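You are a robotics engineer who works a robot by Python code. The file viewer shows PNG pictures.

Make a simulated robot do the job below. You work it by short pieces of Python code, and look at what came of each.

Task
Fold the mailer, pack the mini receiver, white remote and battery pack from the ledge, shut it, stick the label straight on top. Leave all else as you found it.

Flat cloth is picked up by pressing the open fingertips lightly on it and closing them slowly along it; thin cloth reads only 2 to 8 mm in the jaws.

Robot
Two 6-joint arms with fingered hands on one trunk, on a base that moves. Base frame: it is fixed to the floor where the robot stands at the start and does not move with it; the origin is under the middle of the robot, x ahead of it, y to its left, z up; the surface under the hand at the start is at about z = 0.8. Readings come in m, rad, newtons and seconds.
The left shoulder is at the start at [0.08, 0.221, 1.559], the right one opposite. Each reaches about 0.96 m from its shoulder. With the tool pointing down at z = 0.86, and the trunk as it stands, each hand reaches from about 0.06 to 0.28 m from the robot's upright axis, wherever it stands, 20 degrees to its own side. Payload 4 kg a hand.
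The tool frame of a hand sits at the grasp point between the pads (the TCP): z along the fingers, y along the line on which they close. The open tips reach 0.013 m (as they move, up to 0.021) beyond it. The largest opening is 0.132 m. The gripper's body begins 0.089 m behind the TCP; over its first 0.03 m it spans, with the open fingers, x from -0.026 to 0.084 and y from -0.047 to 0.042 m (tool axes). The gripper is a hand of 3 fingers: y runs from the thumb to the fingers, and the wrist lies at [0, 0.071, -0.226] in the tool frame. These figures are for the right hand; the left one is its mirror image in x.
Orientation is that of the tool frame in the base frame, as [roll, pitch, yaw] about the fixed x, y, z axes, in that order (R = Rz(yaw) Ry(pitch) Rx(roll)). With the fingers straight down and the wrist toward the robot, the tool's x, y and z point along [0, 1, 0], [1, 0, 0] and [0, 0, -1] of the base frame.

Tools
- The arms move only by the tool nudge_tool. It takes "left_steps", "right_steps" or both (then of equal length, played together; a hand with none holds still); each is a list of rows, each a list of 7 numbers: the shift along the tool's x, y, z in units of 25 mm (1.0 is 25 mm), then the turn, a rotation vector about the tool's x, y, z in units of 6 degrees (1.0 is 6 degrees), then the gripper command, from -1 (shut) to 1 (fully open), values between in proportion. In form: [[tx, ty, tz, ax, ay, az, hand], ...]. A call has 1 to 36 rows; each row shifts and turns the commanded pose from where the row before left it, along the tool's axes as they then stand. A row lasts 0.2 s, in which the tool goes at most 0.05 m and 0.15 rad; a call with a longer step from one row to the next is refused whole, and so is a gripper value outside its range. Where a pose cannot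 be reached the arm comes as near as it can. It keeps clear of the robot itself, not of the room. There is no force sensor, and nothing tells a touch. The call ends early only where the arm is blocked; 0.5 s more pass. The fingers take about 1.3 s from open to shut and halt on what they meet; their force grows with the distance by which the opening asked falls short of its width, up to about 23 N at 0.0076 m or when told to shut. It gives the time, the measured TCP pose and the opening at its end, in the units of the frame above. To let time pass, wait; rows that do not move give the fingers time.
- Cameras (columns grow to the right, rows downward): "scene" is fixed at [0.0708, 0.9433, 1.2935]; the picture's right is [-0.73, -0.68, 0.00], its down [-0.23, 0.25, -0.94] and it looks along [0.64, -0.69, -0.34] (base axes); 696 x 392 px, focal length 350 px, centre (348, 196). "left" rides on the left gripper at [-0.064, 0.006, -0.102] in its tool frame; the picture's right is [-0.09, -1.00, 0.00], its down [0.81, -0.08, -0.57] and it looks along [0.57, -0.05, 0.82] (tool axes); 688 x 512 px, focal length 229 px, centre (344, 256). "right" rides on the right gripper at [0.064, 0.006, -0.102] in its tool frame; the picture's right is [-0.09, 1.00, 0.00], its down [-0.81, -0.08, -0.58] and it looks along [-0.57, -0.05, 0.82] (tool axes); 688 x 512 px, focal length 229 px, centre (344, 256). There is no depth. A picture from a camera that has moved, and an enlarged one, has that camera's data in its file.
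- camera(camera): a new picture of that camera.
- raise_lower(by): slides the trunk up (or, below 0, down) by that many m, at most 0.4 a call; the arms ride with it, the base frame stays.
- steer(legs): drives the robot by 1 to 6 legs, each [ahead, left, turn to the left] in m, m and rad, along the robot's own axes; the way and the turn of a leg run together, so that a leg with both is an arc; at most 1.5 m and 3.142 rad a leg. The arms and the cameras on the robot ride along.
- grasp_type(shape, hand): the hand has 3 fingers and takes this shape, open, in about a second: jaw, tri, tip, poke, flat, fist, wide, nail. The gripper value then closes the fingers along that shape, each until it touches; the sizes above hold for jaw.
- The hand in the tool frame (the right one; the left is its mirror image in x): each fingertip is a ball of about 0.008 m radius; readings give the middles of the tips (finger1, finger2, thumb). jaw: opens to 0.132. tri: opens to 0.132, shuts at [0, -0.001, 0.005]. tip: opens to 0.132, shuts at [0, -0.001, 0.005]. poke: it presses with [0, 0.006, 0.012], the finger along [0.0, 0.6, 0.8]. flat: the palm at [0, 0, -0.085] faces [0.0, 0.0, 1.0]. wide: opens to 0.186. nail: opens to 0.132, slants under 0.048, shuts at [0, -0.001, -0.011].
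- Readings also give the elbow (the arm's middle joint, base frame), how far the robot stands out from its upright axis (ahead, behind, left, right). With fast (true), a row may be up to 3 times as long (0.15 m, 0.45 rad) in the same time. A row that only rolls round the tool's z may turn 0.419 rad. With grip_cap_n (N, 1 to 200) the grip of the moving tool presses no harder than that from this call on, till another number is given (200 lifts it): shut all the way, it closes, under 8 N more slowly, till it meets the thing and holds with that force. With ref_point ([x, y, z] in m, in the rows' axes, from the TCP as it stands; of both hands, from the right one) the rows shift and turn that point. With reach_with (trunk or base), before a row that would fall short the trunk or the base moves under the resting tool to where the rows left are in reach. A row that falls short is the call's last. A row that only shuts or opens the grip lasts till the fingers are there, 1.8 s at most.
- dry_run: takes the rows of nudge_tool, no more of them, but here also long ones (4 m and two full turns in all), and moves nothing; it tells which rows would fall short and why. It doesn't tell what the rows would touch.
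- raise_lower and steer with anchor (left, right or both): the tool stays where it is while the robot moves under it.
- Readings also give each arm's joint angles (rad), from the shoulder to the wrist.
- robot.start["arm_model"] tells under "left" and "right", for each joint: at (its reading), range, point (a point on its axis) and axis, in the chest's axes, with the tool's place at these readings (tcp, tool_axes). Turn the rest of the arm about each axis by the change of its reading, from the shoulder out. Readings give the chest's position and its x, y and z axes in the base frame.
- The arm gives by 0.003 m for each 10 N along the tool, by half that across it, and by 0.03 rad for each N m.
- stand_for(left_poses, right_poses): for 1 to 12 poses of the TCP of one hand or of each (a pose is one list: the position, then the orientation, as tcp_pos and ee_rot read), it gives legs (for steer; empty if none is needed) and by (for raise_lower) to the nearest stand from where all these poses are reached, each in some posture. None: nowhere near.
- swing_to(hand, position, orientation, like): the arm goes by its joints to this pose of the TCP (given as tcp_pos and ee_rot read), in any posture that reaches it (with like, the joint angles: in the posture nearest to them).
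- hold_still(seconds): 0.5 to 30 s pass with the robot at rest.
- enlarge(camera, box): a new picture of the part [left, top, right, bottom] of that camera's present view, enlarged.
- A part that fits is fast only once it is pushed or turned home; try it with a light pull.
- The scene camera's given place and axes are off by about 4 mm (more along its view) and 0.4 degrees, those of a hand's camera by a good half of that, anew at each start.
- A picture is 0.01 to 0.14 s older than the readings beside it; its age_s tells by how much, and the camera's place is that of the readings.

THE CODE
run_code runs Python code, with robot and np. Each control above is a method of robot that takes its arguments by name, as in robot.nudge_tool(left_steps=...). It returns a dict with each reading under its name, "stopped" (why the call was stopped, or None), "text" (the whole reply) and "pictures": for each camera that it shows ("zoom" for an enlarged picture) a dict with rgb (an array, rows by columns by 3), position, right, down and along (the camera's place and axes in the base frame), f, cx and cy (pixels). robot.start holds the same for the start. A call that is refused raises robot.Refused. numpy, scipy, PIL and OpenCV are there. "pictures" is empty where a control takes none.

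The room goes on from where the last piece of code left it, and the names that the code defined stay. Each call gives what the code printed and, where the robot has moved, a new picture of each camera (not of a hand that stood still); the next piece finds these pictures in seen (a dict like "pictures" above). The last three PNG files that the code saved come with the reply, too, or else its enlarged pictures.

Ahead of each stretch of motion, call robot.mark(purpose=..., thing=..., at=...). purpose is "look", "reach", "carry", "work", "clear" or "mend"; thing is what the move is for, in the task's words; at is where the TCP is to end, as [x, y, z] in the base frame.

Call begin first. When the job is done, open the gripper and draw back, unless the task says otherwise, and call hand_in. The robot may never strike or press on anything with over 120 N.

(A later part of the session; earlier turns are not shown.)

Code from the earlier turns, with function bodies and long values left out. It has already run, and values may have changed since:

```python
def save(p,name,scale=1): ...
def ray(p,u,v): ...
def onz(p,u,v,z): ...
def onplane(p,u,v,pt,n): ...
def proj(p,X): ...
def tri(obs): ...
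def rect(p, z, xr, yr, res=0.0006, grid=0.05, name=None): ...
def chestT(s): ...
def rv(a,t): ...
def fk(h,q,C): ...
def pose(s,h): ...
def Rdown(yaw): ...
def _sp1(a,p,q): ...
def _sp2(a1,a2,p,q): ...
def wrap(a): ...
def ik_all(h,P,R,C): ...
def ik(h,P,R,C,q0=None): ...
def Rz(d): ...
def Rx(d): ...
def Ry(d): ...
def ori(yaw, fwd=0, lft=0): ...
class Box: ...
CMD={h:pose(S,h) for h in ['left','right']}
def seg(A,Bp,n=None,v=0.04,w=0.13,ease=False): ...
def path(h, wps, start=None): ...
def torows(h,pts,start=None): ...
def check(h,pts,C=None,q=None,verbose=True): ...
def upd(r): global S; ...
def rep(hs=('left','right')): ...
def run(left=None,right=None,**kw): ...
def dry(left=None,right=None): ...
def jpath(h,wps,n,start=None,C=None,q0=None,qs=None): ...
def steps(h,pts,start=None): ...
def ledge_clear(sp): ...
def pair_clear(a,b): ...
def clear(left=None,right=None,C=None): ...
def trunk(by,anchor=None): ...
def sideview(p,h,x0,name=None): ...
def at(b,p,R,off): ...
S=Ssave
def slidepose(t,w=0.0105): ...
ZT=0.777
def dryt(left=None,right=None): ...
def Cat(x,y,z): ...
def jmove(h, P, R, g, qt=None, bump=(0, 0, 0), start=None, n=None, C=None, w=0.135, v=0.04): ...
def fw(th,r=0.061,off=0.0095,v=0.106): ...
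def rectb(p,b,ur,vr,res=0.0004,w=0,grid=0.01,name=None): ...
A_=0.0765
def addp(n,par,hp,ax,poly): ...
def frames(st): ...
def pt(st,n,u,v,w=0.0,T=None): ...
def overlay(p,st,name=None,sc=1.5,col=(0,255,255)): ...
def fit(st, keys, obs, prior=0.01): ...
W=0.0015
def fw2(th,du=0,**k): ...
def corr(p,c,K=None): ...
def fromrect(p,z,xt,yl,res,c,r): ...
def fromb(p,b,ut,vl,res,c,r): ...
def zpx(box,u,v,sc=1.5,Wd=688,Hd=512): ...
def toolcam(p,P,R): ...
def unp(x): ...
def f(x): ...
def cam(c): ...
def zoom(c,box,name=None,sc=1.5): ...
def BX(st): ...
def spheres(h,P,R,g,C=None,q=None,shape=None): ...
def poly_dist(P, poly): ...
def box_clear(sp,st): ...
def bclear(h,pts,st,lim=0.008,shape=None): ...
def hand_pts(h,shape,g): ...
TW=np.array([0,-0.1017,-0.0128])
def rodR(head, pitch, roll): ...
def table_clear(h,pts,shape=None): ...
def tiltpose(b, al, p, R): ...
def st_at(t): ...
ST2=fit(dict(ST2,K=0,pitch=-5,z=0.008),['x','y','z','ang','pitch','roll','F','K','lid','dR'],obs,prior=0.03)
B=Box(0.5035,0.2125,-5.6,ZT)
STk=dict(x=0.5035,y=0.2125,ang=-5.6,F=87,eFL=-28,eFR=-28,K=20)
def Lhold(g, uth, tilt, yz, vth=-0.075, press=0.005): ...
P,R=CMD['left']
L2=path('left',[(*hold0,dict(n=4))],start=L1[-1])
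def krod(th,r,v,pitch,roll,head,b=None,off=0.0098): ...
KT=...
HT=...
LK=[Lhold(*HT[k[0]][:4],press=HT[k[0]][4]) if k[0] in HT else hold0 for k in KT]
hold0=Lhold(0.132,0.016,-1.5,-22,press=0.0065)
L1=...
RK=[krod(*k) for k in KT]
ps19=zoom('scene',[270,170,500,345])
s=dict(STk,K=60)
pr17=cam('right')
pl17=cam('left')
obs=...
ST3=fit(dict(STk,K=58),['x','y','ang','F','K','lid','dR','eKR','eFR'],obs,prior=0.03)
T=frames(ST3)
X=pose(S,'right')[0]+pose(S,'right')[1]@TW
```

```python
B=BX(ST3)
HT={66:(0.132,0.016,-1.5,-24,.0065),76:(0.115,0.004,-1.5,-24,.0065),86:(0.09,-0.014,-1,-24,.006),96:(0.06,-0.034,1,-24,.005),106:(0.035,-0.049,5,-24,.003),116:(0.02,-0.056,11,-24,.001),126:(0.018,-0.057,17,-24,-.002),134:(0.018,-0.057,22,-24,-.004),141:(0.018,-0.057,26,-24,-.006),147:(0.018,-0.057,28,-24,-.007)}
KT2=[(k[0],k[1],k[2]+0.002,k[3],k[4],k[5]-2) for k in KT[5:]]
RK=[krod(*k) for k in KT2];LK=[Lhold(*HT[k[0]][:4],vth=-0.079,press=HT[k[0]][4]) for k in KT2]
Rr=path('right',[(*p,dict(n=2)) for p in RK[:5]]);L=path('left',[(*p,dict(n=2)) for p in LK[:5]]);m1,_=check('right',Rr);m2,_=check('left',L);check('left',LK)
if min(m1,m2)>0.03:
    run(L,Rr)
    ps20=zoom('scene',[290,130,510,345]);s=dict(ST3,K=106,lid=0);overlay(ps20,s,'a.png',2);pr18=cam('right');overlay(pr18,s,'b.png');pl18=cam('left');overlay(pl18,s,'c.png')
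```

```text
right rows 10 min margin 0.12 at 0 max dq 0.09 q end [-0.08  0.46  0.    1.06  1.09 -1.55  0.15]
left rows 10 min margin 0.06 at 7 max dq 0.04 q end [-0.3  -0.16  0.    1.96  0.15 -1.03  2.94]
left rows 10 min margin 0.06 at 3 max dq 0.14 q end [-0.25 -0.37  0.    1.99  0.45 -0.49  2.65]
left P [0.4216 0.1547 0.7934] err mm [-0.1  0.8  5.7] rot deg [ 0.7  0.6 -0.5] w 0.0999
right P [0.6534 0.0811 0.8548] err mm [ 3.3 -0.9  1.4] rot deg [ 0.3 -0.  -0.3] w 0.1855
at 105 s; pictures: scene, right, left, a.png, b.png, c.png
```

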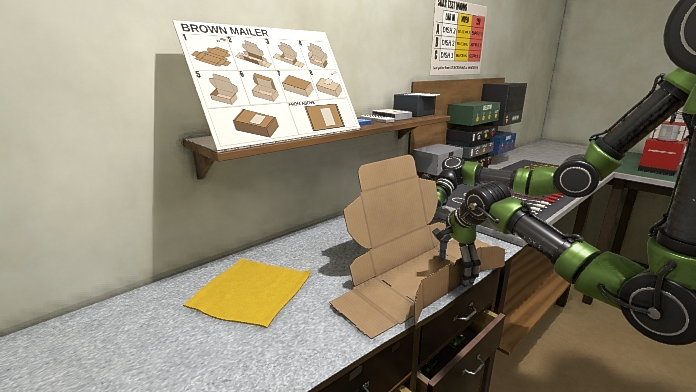

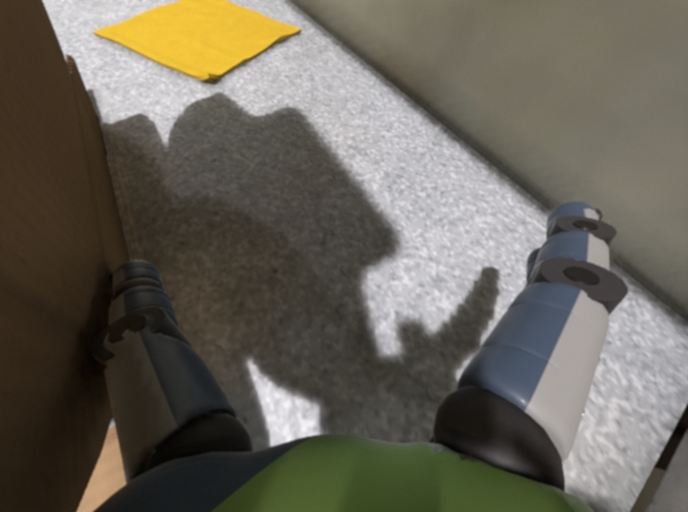

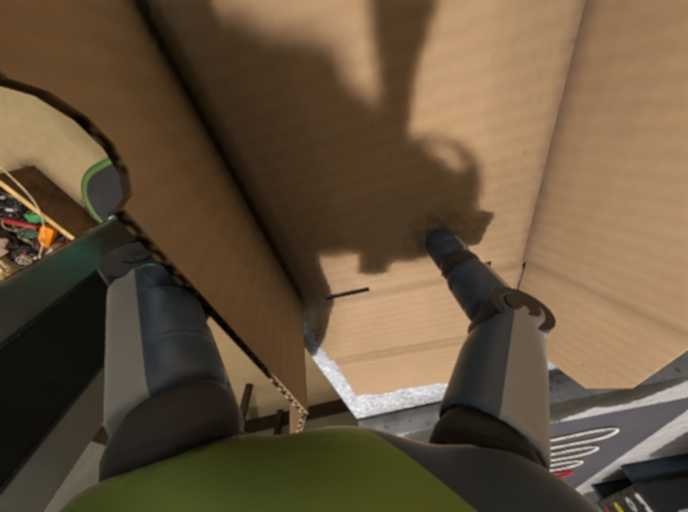

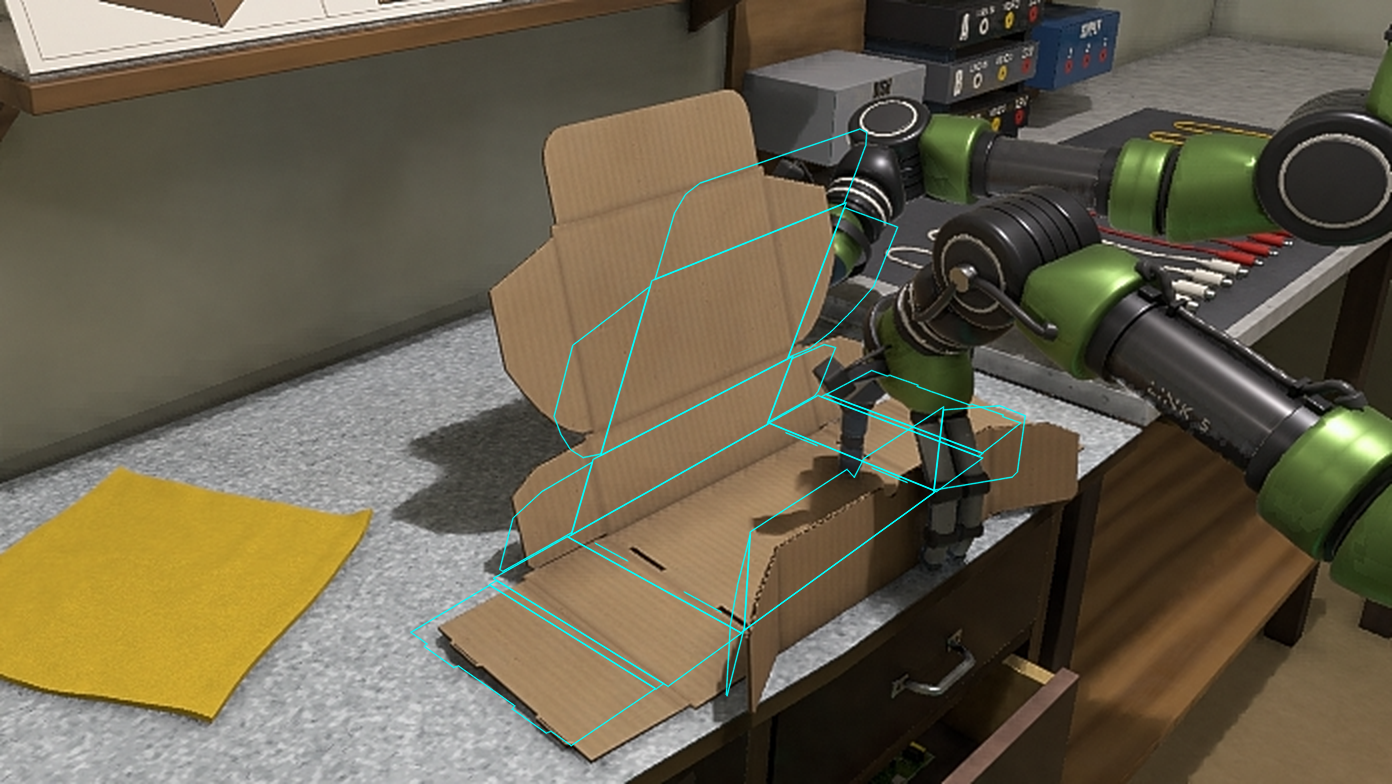

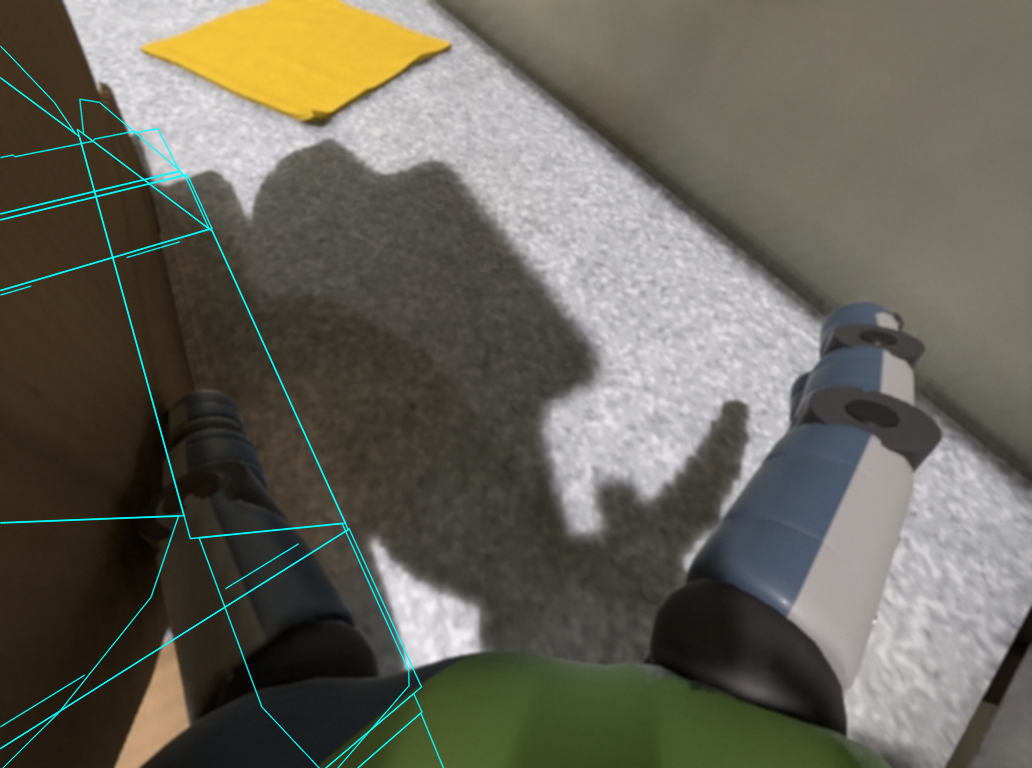

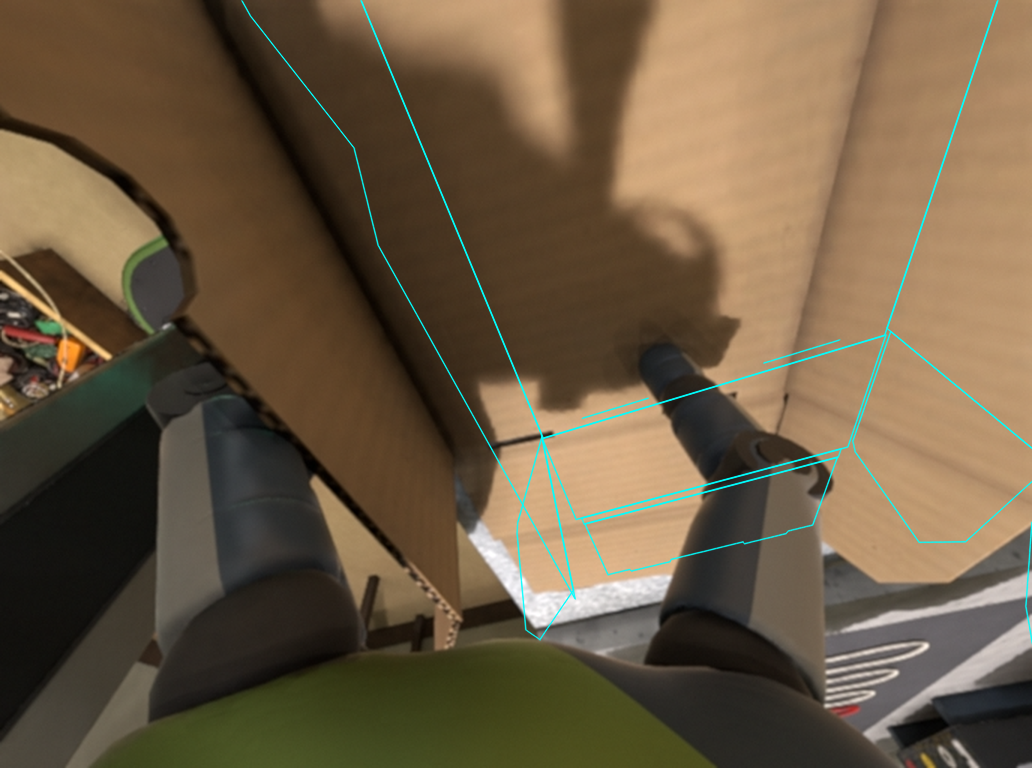

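```python
obs=[(ps20,2,'iL',(.071,.274,W),(439,628)),(ps20,2,'iL',(-.071,.274,W),(592,758)),(ps20,2,'dL',(.27,.1765,W),(490,291)),(ps20,2,'eKL',(.1315,.192,W),(512,497)),(ps20,2,'F',(-.1495,.1195),(777,548)),(ps20,2,'eFR',(-.1315,-.192),(1078,436)),(ps20,2,'dR',(.27,-.1765,W),(826,188)),(ps20,2,'tuck',(.298,.109),(556,224)),(ps20,2,'tuck',(.298,-.109),(757,167)),(ps20,2,'base',(.056,.1165,W),(632,549)),(ps20,2,'base',(.025,.1165,W),(663,569)),
(pl18,1,'base',(-.056,-.1165,W),(326,298)),(pl18,1,'base',(-.025,-.1165,W),(369,290)),(pl18,1,'iR',(-.071,-.274,W),(358,395)),(pl18,1,'eKR',(.1315,-.192),(587,387))]
ST3=fit(dict(ST3,x=0.465,K=76),['x','y','z','pitch','roll','ang','F','K','lid','dR','eKR'],obs,prior=0.03)
T=frames(ST3);X=pose(S,'right')[0]+pose(S,'right')[1]@TW;print('tip in K frame',(X-T['K'][:3,3])@T['K'][:3,:3]);bclear('right',[(*pose(S,'right'),0.186)],ST3)
print(S['left_fingertips']);print([BX(ST3).inv(pose(S,'left')[0]+pose(S,'left')[1]@np.array(t)) for t in S['left_fingertips']]);overlay(ps20,ST3,'a.png',2)
```

```text
{'x': 0.4614, 'y': 0.2194, 'z': 0.0056, 'pitch': -3.0, 'roll': 0.3, 'ang': -7.0, 'F': 98.5, 'K': 66.2, 'lid': 3.6, 'dR': 7.8, 'eKR': 4.6} res mm [1.1 1.2 0.6 0.5 1.3 1.6 1.3 2.5 2.  1.5 0.7 1.2 2.1 0.9 1. ]
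tip in K frame [ 0.1444 -0.0742 -0.014 ]
right near: {'K': '3mm row0 sph27', 'lid': '-1mm row0 sph29', 'dR': '-4mm row0 sph3'}
[[-0.0112, 0.0606, 0.0056], [0.012, 0.0577, 0.0051], [0.0002, -0.0551, 0.0052]]
[array([-0.0837, -0.0372,  0.0065]), array([-0.0893, -0.0599,  0.0071]), array([ 0.0201, -0.089 ,  0.0152])]
at 105 s; pictures: a.png
```

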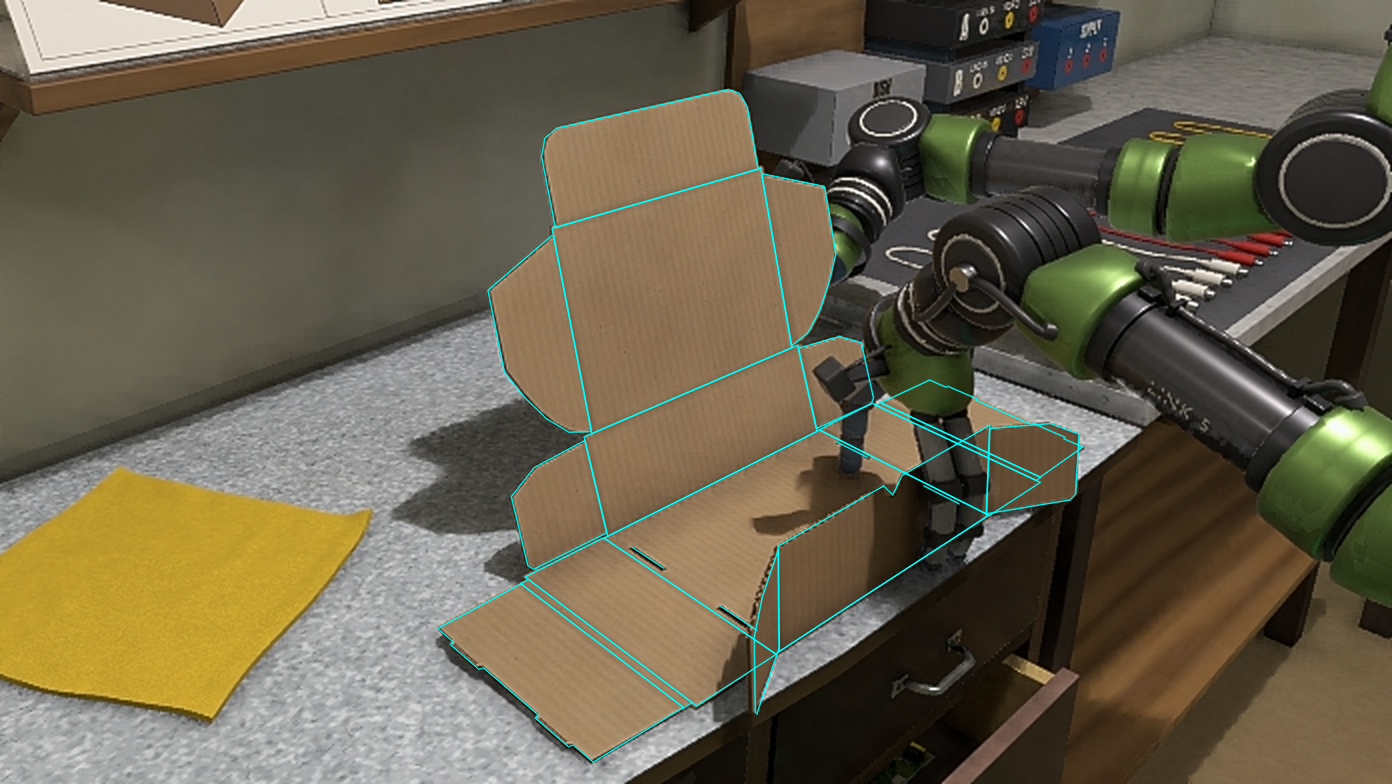

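```python
B=BX(ST3)
def Lstop(g,tilt,yz,p): 
    return (*at(B,p,Rz(yz)@ori(180,tilt),np.array([0,0.059,0.0053])),g)
print(B.inv(CMD['left'][0]+CMD['left'][1]@np.array([0,0.059,0.0053])))
L=path('left',[(*Lstop(0.10,-2.5,-20.5,(-0.0865,-0.049,0.0055)),dict(n=2))])
KT3=[(70,.082,-.088,19,90,97),(78,.080,-.088,19,90,99),(86,.076,-.087,20,88,101),(96,.070,-.085,23,84,102),(102,.066,-.083,25,81,102),(108,.064,-.081,28,77,102)]
Rr=path('right',[(*krod(*k),dict(n=2)) for k in KT3]);check('left',L);check('right',Rr);bclear('left',L,dict(ST3,K=108,lid=0,z=0,pitch=0),lim=0.012)
run(L,Rr)
ps20=zoom('scene',[290,130,510,345]);s=dict(ST3,K=106,lid=0,pitch=0,z=0,roll=0);overlay(ps20,s,'a.png',2);pl18=cam('left');overlay(pl18,s,'c.png');print(S['left_fingertips'])
```

```text
[-0.0861 -0.0495  0.0003]
left rows 2 min margin 0.03 at 1 max dq 0.07 q end [-0.31 -0.08  0.    1.91  0.11 -1.18  2.97]
right rows 12 min margin 0.35 at 0 max dq 0.12 q end [-0.09  0.29  0.    1.33  1.07 -1.55  0.27]
left near: {'base': '-7mm row1 sph25', 'F': '-9mm row0 sph9', 'lid': '10mm row1 sph3'}
left P [0.4237 0.1518 0.7899] err mm [ 1.7 -2.2  4.7] rot deg [-0.8 -1.7 -0. ] w 0.0981
right P [0.6051 0.0764 0.852 ] err mm [ 1.9 -0.2  1.1] rot deg [ 0.1  0.1 -0.4] w 0.1855
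[[-0.0119, 0.0589, 0.0045], [0.0117, 0.0553, 0.0041], [-0.0002, -0.0624, 0.003]]
at 109 s; pictures: scene, right, left, a.png, c.png
```

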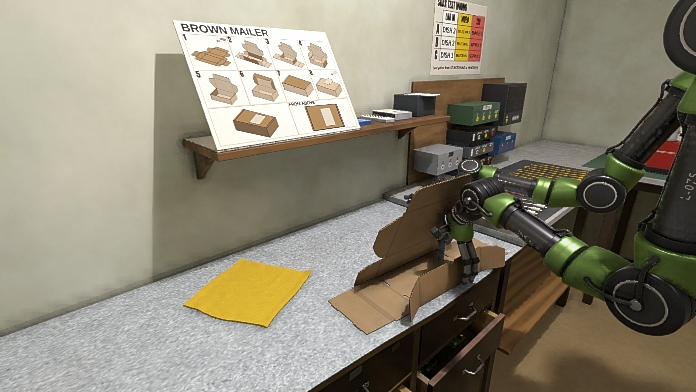

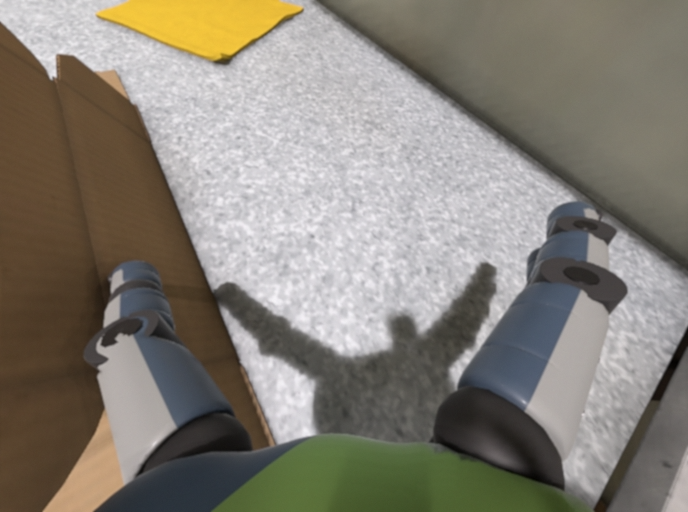

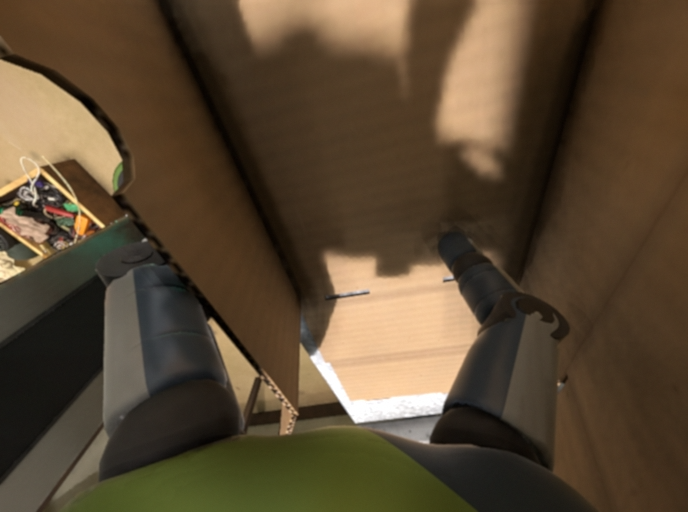

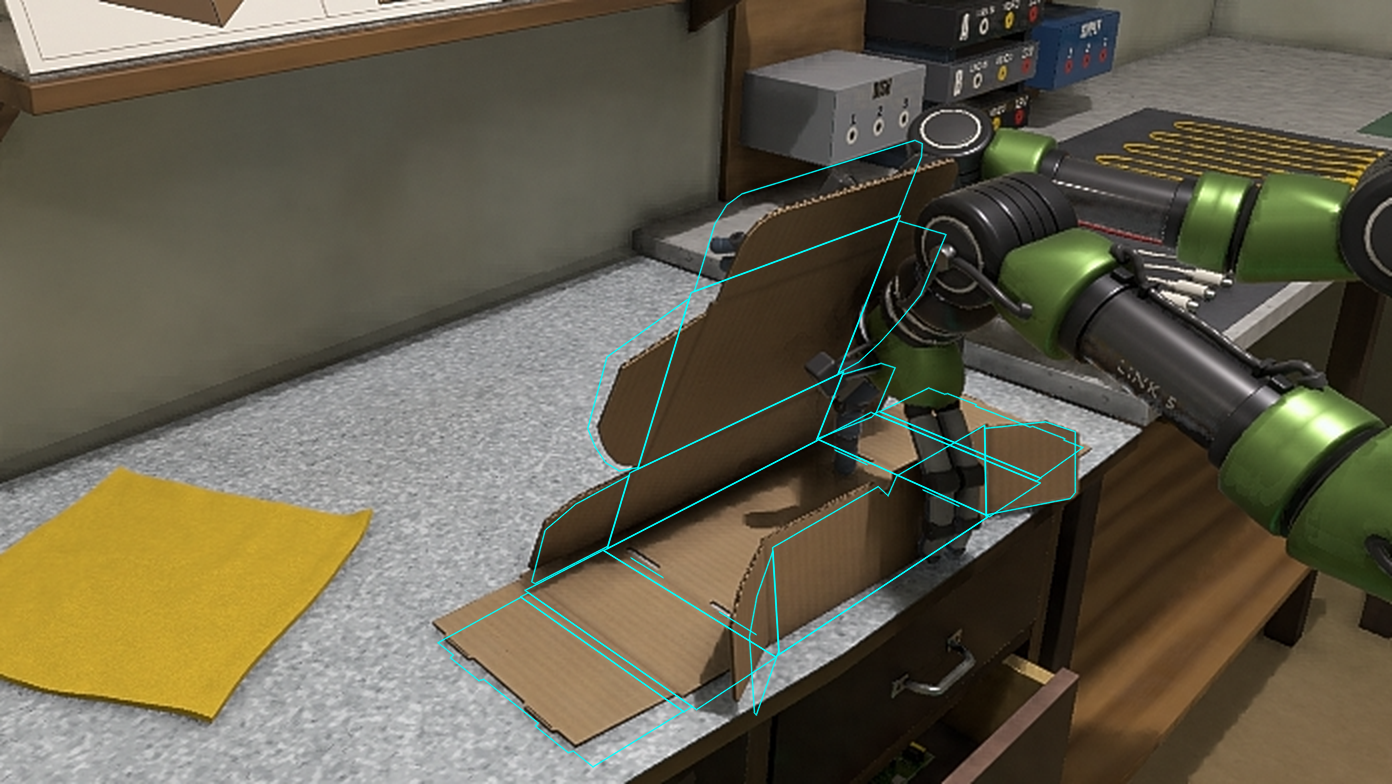

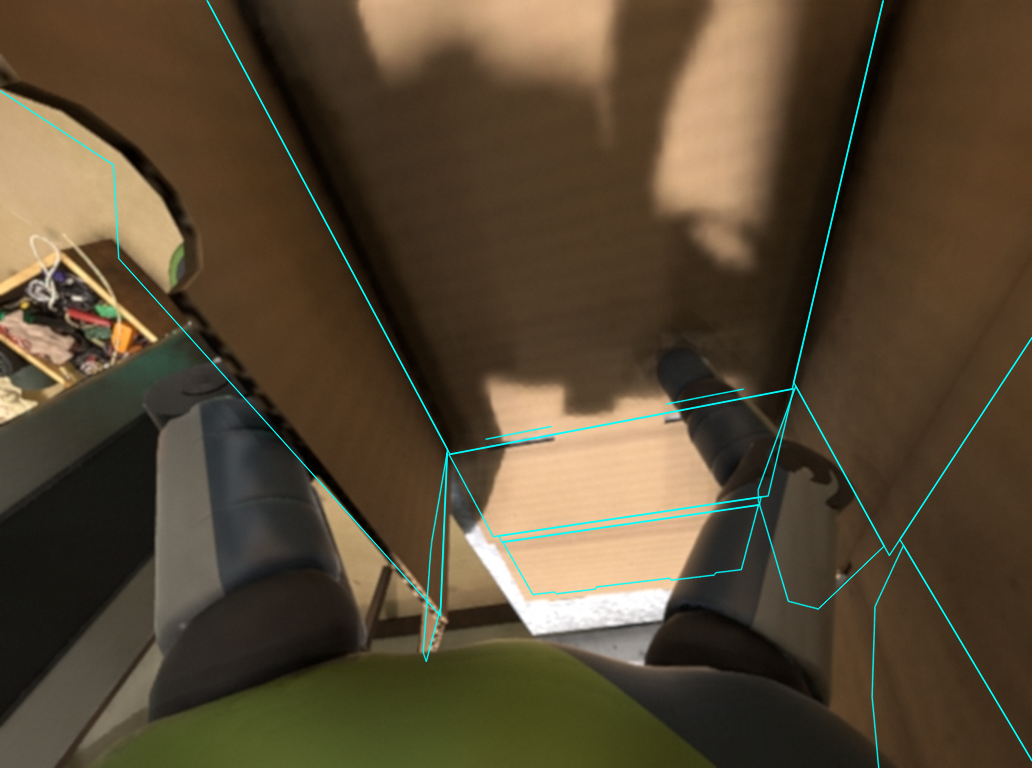

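```python
obs=[(ps20,2,'iL',(.071,.274,W),(433,623)),(ps20,2,'iL',(-.071,.274,W),(576,744)),(ps20,2,'dL',(.27,.1765),(621,368)),(ps20,2,'eKL',(.1315,.192),(545,522)),(ps20,2,'eFR',(-.1315,-.192),(1080,436)),(ps20,2,'tuck',(.298,.109),(716,298)),(ps20,2,'base',(.056,.1165,W),(629,549)),(ps20,2,'base',(.025,.1165,W),(659,568)),(ps20,2,'eFL',(-.081,.191),(736,700)),(ps20,2,'eFL',(-.1315,.192),(733,614)),
(pl18,1,'base',(-.056,-.1165,W),(326,298)),(pl18,1,'base',(-.025,-.1165,W),(369,293)),(pl18,1,'iR',(-.071,-.274,W),(355,401)),(pl18,1,'F',(-.139,0),(133,170))]
ST4=fit(dict(ST3,K=108,lid=0,z=0,pitch=0,roll=0),['x','y','ang','F','K','lid'],obs,prior=0.03)
print([BX(ST4).inv(pose(S,'left')[0]+pose(S,'left')[1]@np.array(t)) for t in S['left_fingertips']])
L=path('left',[(*Lstop(0.10,6,-20.5,(-0.0865,-0.049,0.011)),dict(n=2)),(*Lstop(0.085,15,-20.5,(-0.088,-0.049,0.013)),dict(n=2)),(None,None,0.055,dict(n=4))]);check('left',L)
run(L);print(S['left_fingertips'])
ps21=zoom('scene',[290,130,510,345]);overlay(ps21,ST4,'a.png',2);pl19=cam('left');rep()
```

```text
{'x': 0.467, 'y': 0.2104, 'ang': -9.5, 'F': 98.0, 'K': 111.4, 'lid': 0.2} res mm [2.3 1.3 2.3 1.9 3.5 3.3 2.7 2.2 2.3 4.9 1.9 2.5 3.3 8.1]
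[array([-0.0854, -0.0353,  0.0091]), array([-0.0893, -0.0589,  0.0094]), array([ 0.0263, -0.0841,  0.0092])]
left rows 8 min margin 0.05 at 0 max dq 0.09 q end [-0.27 -0.27  0.    2.07  0.23 -0.87  2.87]
left P [0.4169 0.1559 0.8099] err mm [-0.5  0.1 -0.5] rot deg [ 0.3 -0.1 -0.1] w 0.0546
[[-0.0124, 0.0364, 0.0058], [0.0129, 0.0352, 0.0048], [0.0003, -0.037, 0.0048]]
left P [0.4169 0.1559 0.8099] err mm [-0.5  0.1 -0.5] rot deg [ 0.3 -0.1 -0.1] w 0.0546
right P [0.6047 0.0768 0.8521] err mm [1.5 0.2 1.2] rot deg [ 0.3  0.3 -0.5] w 0.1855
at 113 s; pictures: scene, left, a.png
```

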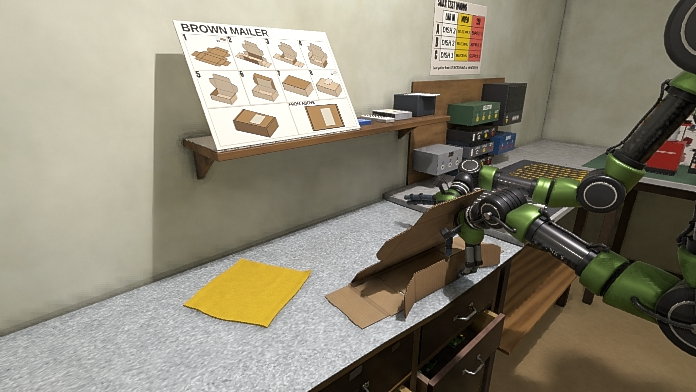

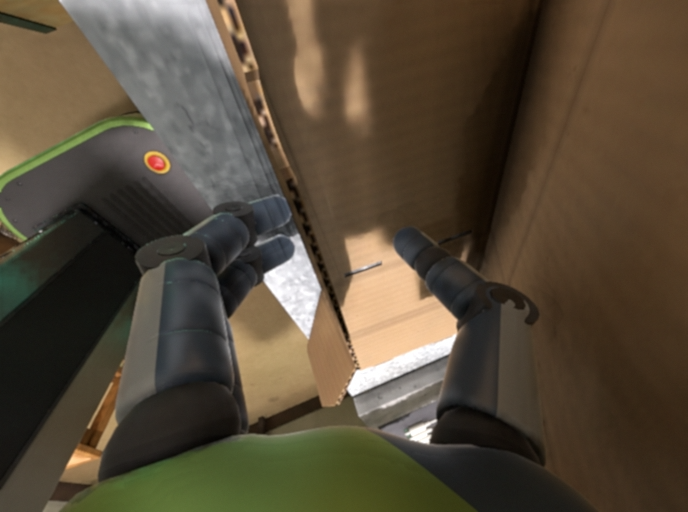

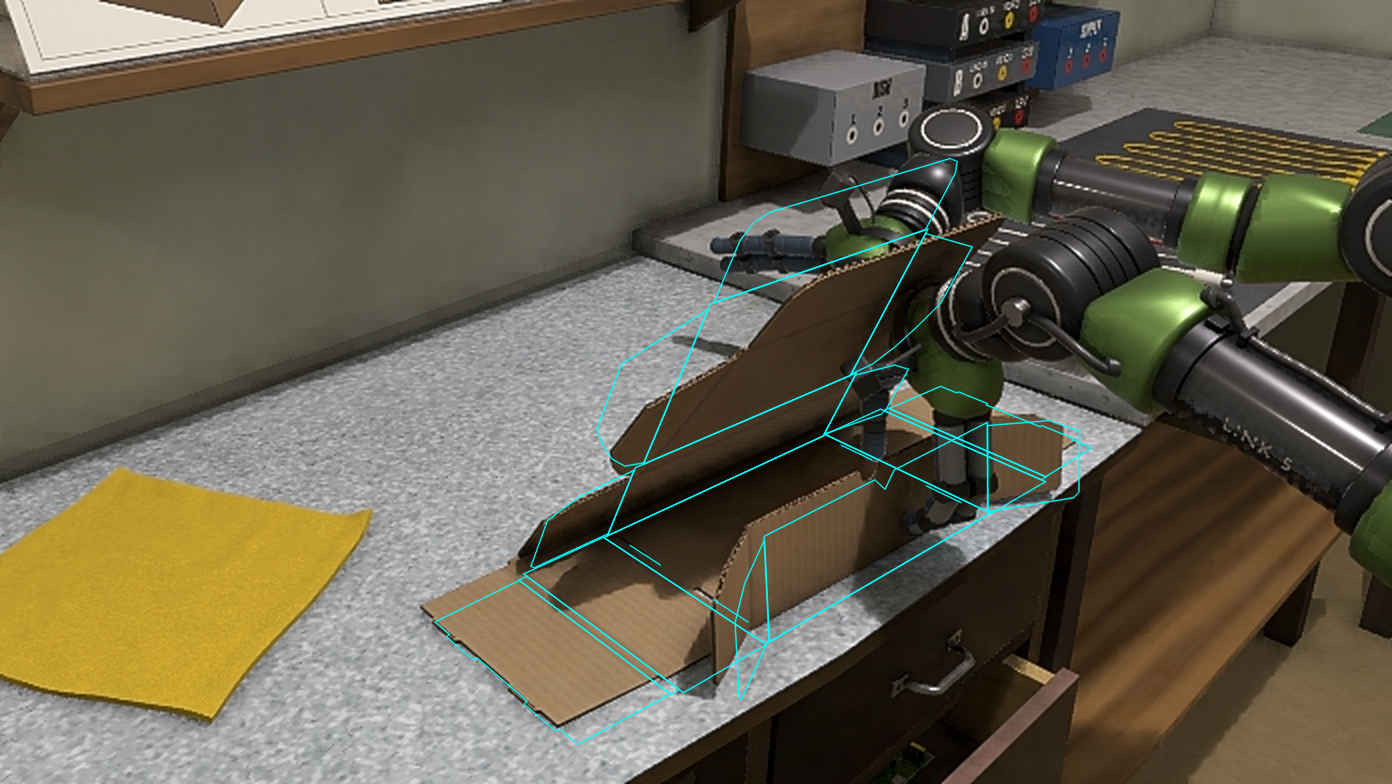

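```python
obs=[(ps21,2,'iL',(.071,.274,W),(420,607)),(ps21,2,'iL',(-.071,.274,W),(558,724)),(ps21,2,'dL',(.27,.1765),(647,407)),(ps21,2,'eKL',(.1315,.192),(548,520)),(ps21,2,'eFR',(-.1315,-.192),(1062,429)),(ps21,2,'tuck',(.298,.109),(745,350)),(ps21,2,'eFL',(-.081,.191),(717,684)),(ps21,2,'F',(-.1495,.1195),(748,523)),
(pl19,1,'base',(-.056,-.1165,W),(346,275)),(pl19,1,'base',(-.025,-.1165,W),(381,263)),(pl19,1,'base',(.056,-.1165,W),(471,232))]
ST5=fit(dict(ST4,x=0.48,K=124),['x','y','ang','F','K','lid'],obs,prior=0.03);overlay(ps21,ST5,'a.png',2)
B=BX(ST5);print([B.inv(pose(S,'left')[0]+pose(S,'left')[1]@np.array(t)) for t in S['left_fingertips']])
T=frames(ST5);X=pose(S,'right')[0]+pose(S,'right')[1]@TW;print('tip in K frame',(X-T['K'][:3,3])@T['K'][:3,:3]);bclear('left',[(*pose(S,'left'),0.055)],ST5,lim=0.03)
def Lst(g,tilt,yz,p): return (*at(B,p,Rz(yz)@ori(180,tilt),np.array([0,g/2+0.0085,0.005])),g)
LK=[Lst(0.045,21,-18,(-0.088,-0.040,0.016)),Lst(0.035,26,-18,(-0.088,-0.040,0.016)),Lst(0.028,30,-18,(-0.088,-0.040,0.016)),Lst(0.025,32,-18,(-0.088,-0.040,0.016))]
KT4=[(130,.066,-.072,33,68,101),(137,.063,-.068,36,60,100),(143,.061,-.066,39,54,99),(148,.061,-.066,41,50,98)]
RK=[krod(*k,off=0.0105) for k in KT4];check('left',LK);check('right',RK);table_clear('right',RK)
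for k,l,r in zip(KT4,LK,RK):
  for ld in (0,-15):
    s=dict(ST5,K=k[0],lid=ld);a=box_clear(spheres('left',*l,shape='jaw'),s);b=box_clear(spheres('right',*r),s)
    print(k[0],ld,'L',{n:'%.0f/%d'%(d*1000,i) for n,(d,i) in a.items() if d<0.006},'R',{n:'%.0f/%d'%(d*1000,i) for n,(d,i) in b.items() if d<0.004},'pair %.3f'%pair_clear(spheres('left',*l,shape='jaw'),spheres('right',*r)))
```

```text
{'x': 0.482, 'y': 0.2065, 'ang': -10.1, 'F': 96.5, 'K': 124.6, 'lid': -0.2} res mm [1.8 0.2 0.9 3.6 3.  0.6 1.  1.6 1.1 0.8 1.1]
[array([-0.0836, -0.0391,  0.018 ]), array([-0.0904, -0.0635,  0.0191]), array([-0.0201, -0.0727,  0.0378])]
tip in K frame [ 0.1461 -0.0669 -0.0151]
left near: {'base': '9mm row0 sph15', 'F': '-0mm row0 sph7', 'lid': '0mm row0 sph3', 'tuck': '1mm row0 sph3'}
left rows 4 min margin 0.30 at 0 max dq 0.17 q end [-0.13 -0.47  0.    2.08  0.76 -0.5   2.33]
right rows 4 min margin 0.50 at 0 max dq 0.25 q end [-0.21  0.19  0.    1.56  0.78 -1.49  1.  ]
right table clear 34mm row3 sph25
130 0 L {'F': '0/7', 'lid': '-4/3', 'tuck': '-4/3'} R {'K': '0/33', 'lid': '3/33'} pair 0.056
130 -15 L {'F': '0/7'} R {'K': '0/33', 'lid': '3/33'} pair 0.056
137 0 L {'base': '6/15', 'F': '0/7', 'lid': '-13/3', 'tuck': '-19/3'} R {'K': '1/33'} pair 0.064
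137 -15 L {'base': '6/15', 'F': '0/7'} R {'K': '1/33'} pair 0.064
143 0 L {'base': '6/15', 'F': '0/7', 'lid': '-14/32', 'tuck': '-34/3'} R {'K': '1/25'} pair 0.070
143 -15 L {'base': '6/15', 'F': '0/7'} R {'K': '1/25'} pair 0.070
148 0 L {'base': '6/15', 'F': '0/7', 'lid': '-13/4', 'tuck': '-26/2'} R {'K': '1/25'} pair 0.069
148 -15 L {'base': '6/15', 'F': '0/7', 'lid': '1/29', 'tuck': '-5/3'} R {'K': '1/25'} pair 0.069
at 113 s; pictures: a.png
```

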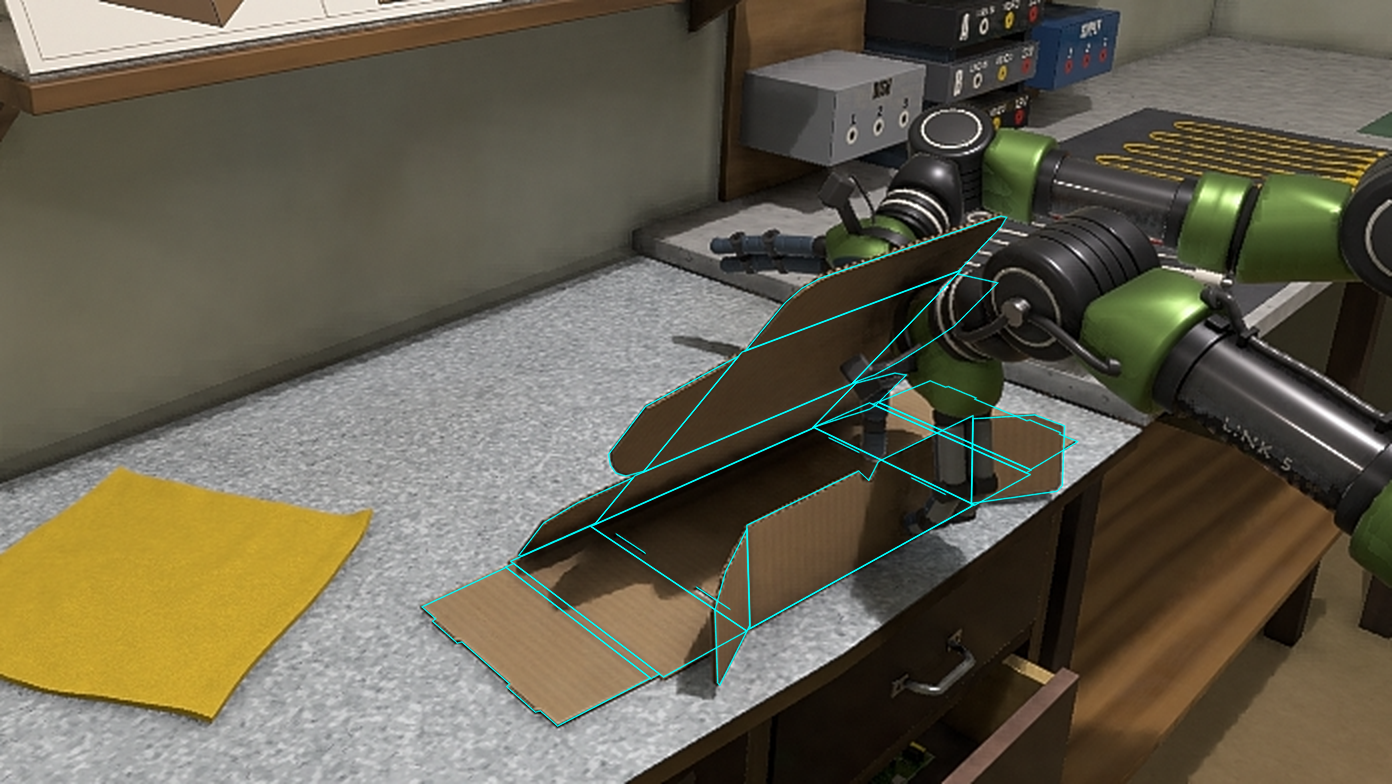

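```python
LK=[Lst(0.045,21,-18,(-0.087,-0.042,0.015)),Lst(0.035,26,-18,(-0.087,-0.042,0.014)),Lst(0.028,30,-18,(-0.087,-0.042,0.013)),Lst(0.025,32,-18,(-0.087,-0.042,0.013))]
L=path('left',[(*p,dict(n=2)) for p in LK]);Rr=path('right',[(*p,dict(n=2)) for p in RK]);table_clear('left',L);t=dryt(L,Rr);print(t)
if 'every' in t:
    run(L,Rr);print(S['left_fingertips'],S['right_fingertips'])
    ps22=zoom('scene',[290,130,510,345]);overlay(ps22,dict(ST5,K=148,lid=-18),'a.png',2)
```

```text
left table clear 4mm row5 sph15
every row is in reach
left P [0.4011 0.1744 0.8047] err mm [-1.3  1.2 -0.7] rot deg [0.3 0.1 0.1] w 0.0248
right P [0.5624 0.0529 0.8212] err mm [ 1.3 -0.8  5.6] rot deg [ 1.8  0.8 -0.6] w 0.1835
[[-0.0121, 0.0217, 0.0066], [0.0115, 0.0209, 0.0048], [0.0008, -0.0212, 0.0033]] [[0.0118, 0.1021, -0.0124], [-0.012, 0.1016, -0.0128], [-0.0003, -0.1008, -0.0128]]
at 115 s; pictures: scene, right, left, a.png
```

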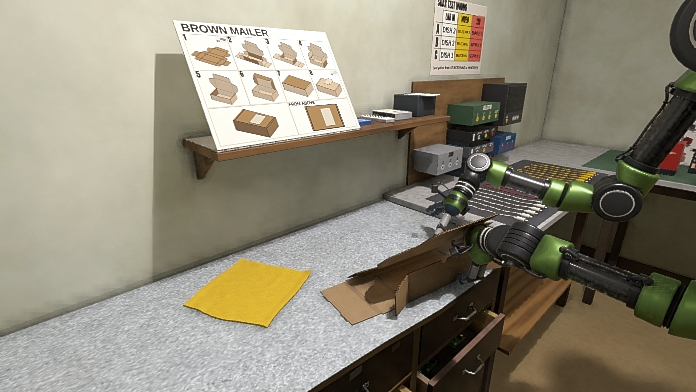

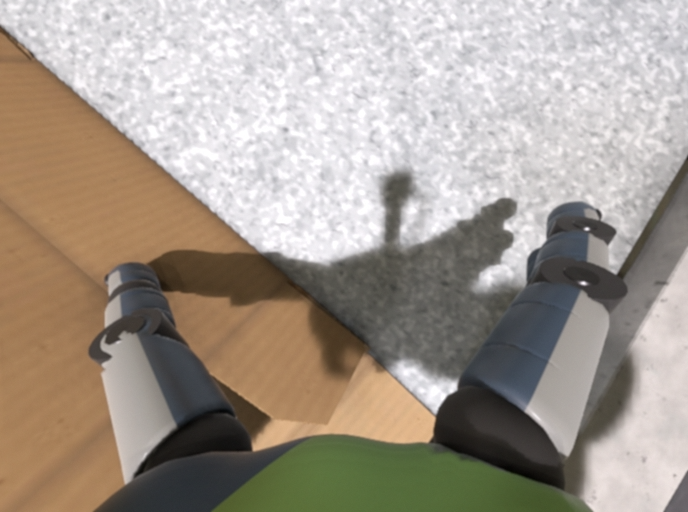

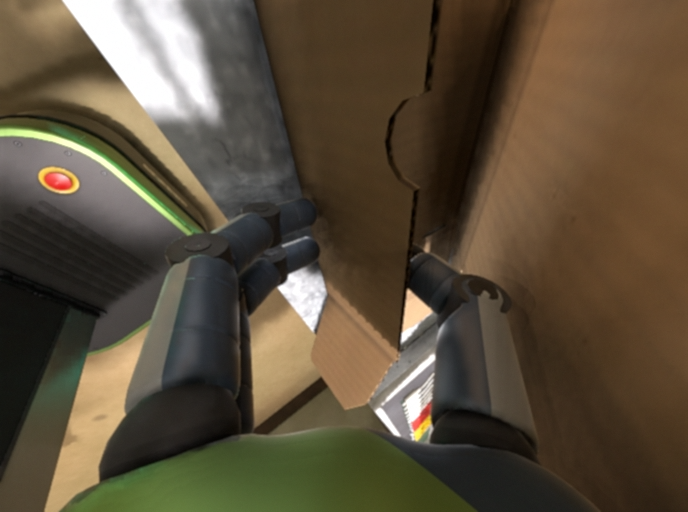

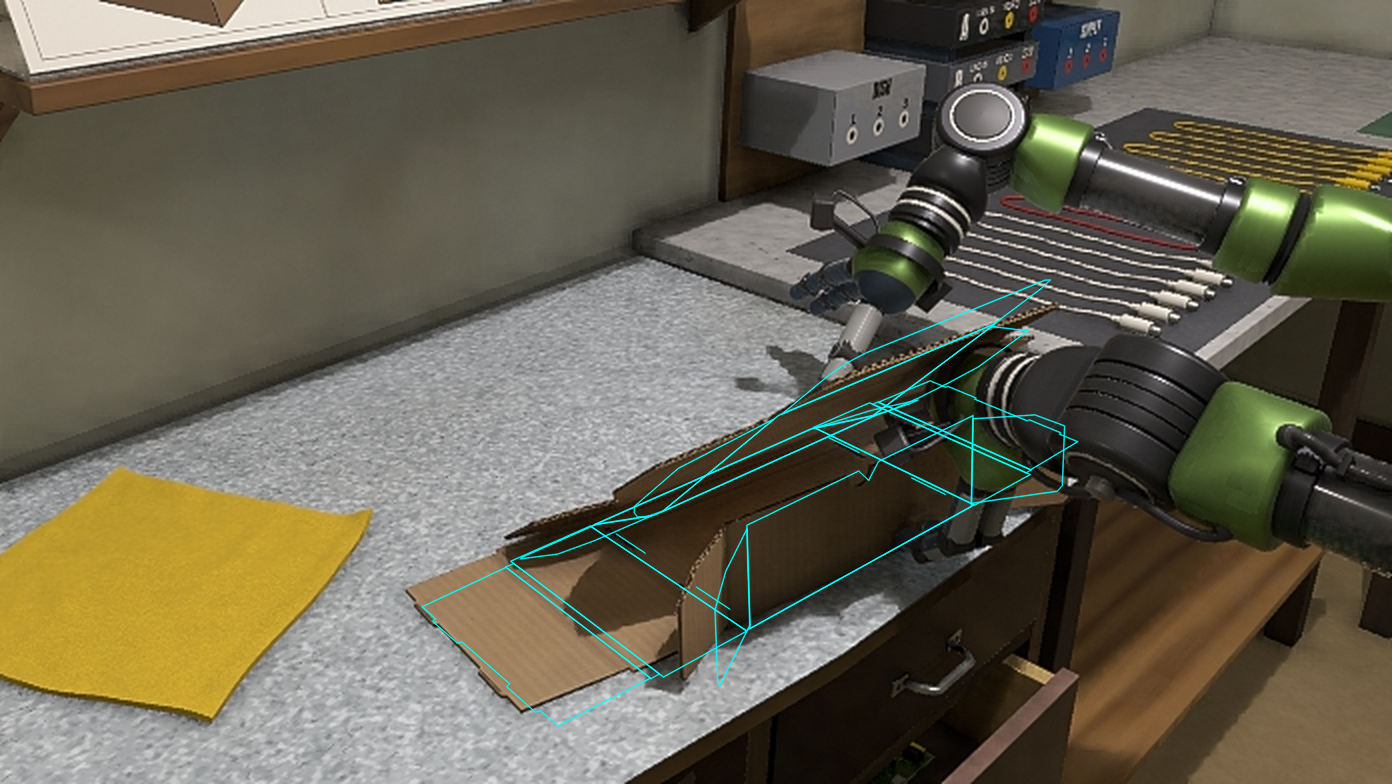

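```python
pr19=cam('right');pl20=cam('left')
obs=[(ps22,2,'iL',(.071,.274,W),(406,588)),(ps22,2,'iL',(-.071,.274,W),(523,711)),(ps22,2,'eFL',(-.081,.191),(683,680)),(ps22,2,'F',(-.1495,.1195),(724,522)),(ps22,2,'eKL',(.081,.191),(506,537)),(ps22,2,'oL',(.077,.196,W),(498,549)),(ps22,2,'tuck',(.358,-.104),(1056,307)),
(pl20,1,'F',(-.139,0),(389,140)),(pl20,1,'F',(-.1495,-.1195),(399,348)),(pr19,1,'K',((A_,0,-W),(A_,-.1,-W)),(150,158)),(pr19,1,'K',((A_,0,-W),(A_,-.1,-W)),(290,280)),(pr19,1,'eKR',(.081,-.191),(364,348)),(pr19,1,'eKR',(.1315,-.192),(329,424)),(pr19,1,'eKR',(.1435,-.168),(271,417)),(pr19,1,'K',((.1495,0,-W),(.1495,-.1,-W)),(20,216)),(pr19,1,'K',((.1495,0,-W),(.1495,-.1,-W)),(90,277))]
ST6=fit(dict(ST5,ang=-15,K=140,lid=-8,eKL=-15,eKR=-15),['x','y','ang','F','K','lid','eKL','eKR'],obs,prior=0.03);overlay(ps22,ST6,'a.png',2);overlay(pr19,ST6,'b.png')
T=frames(ST6);X=pose(S,'right')[0]+pose(S,'right')[1]@TW;print('tip in K frame',(X-T['K'][:3,3])@T['K'][:3,:3],BX(ST6).inv(X))
```

```text
{'x': 0.484, 'y': 0.2119, 'ang': -14.2, 'F': 98.1, 'K': 142.2, 'lid': -6.5, 'eKL': -6.4, 'eKR': -6.9} res mm [1.5 0.8 1.3 1.5 1.4 0.5 1.6 2.9 5.3 0.3 0.4 1.2 2.5 2.5 0.2 0.1]
tip in K frame [ 0.1388 -0.069  -0.0153] [ 0.0366 -0.069   0.0487]
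at 115 s; pictures: a.png, b.png
```

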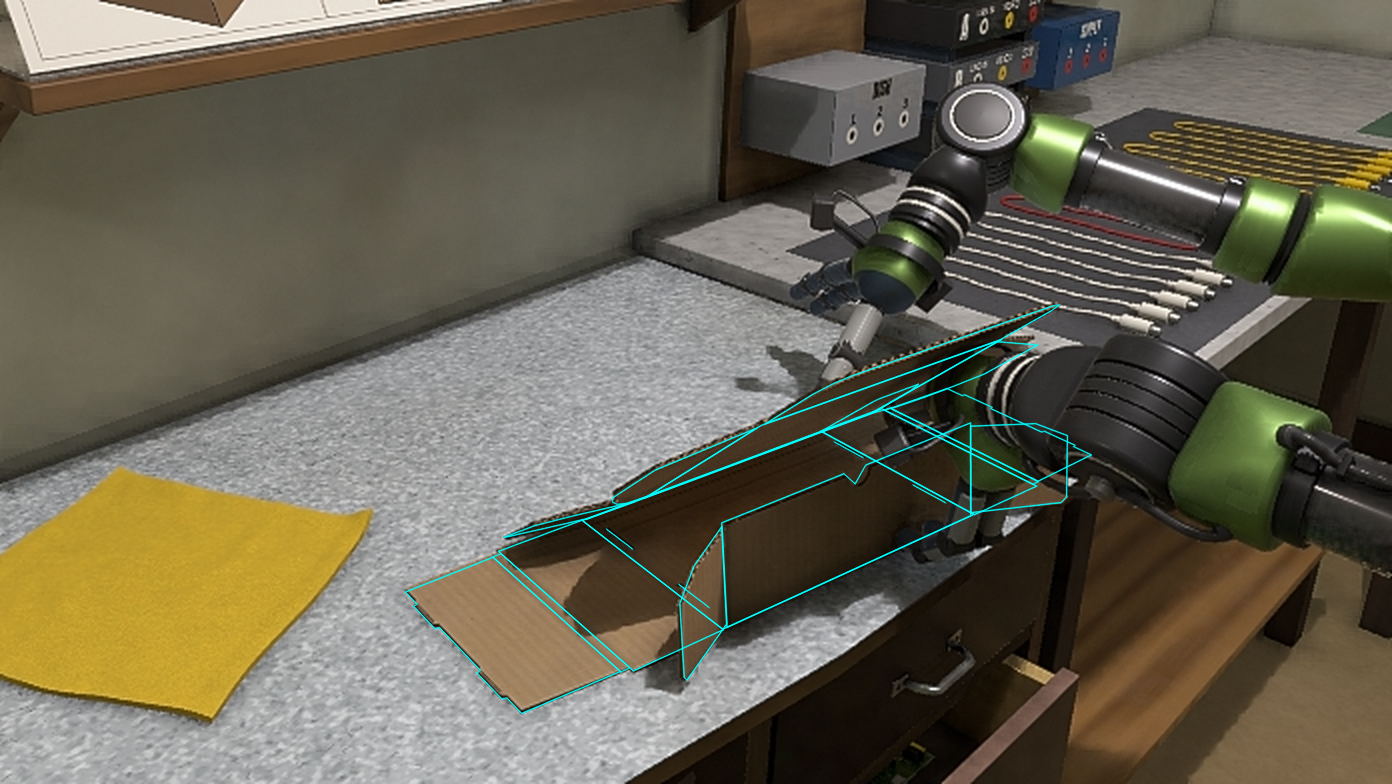

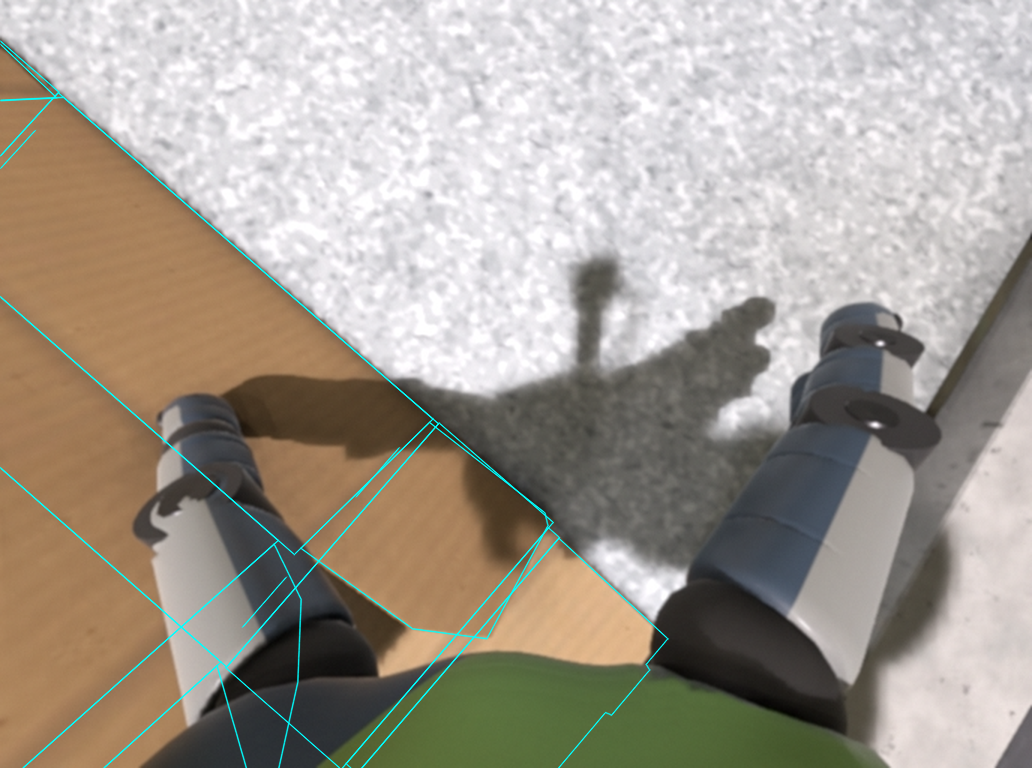

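```python
B=BX(ST6);P,R=CMD['right']
Rr=path('right',[(P+B.R@[-0.004,0,-0.015],R,0.186,dict(n=3))]);table_clear('right',Rr)
run(right=Rr);print(S['right_fingertips'])
ps23=zoom('scene',[290,130,510,345]);s=dict(ST6,K=149,lid=-15,eKL=-18,eKR=-18);overlay(ps23,s,'a.png',2);pr20=cam('right');overlay(pr20,s,'b.png')
```

```text
right table clear 19mm row2 sph25
right P [0.5586 0.0543 0.8139] err mm [ 1.4 -0.3 13.3] rot deg [ 3.3  1.9 -1.2] w 0.186
[[0.0118, 0.1021, -0.0124], [-0.012, 0.1016, -0.0128], [-0.0002, -0.1029, -0.0151]]
at 118 s; pictures: scene, right, a.png, b.png
```

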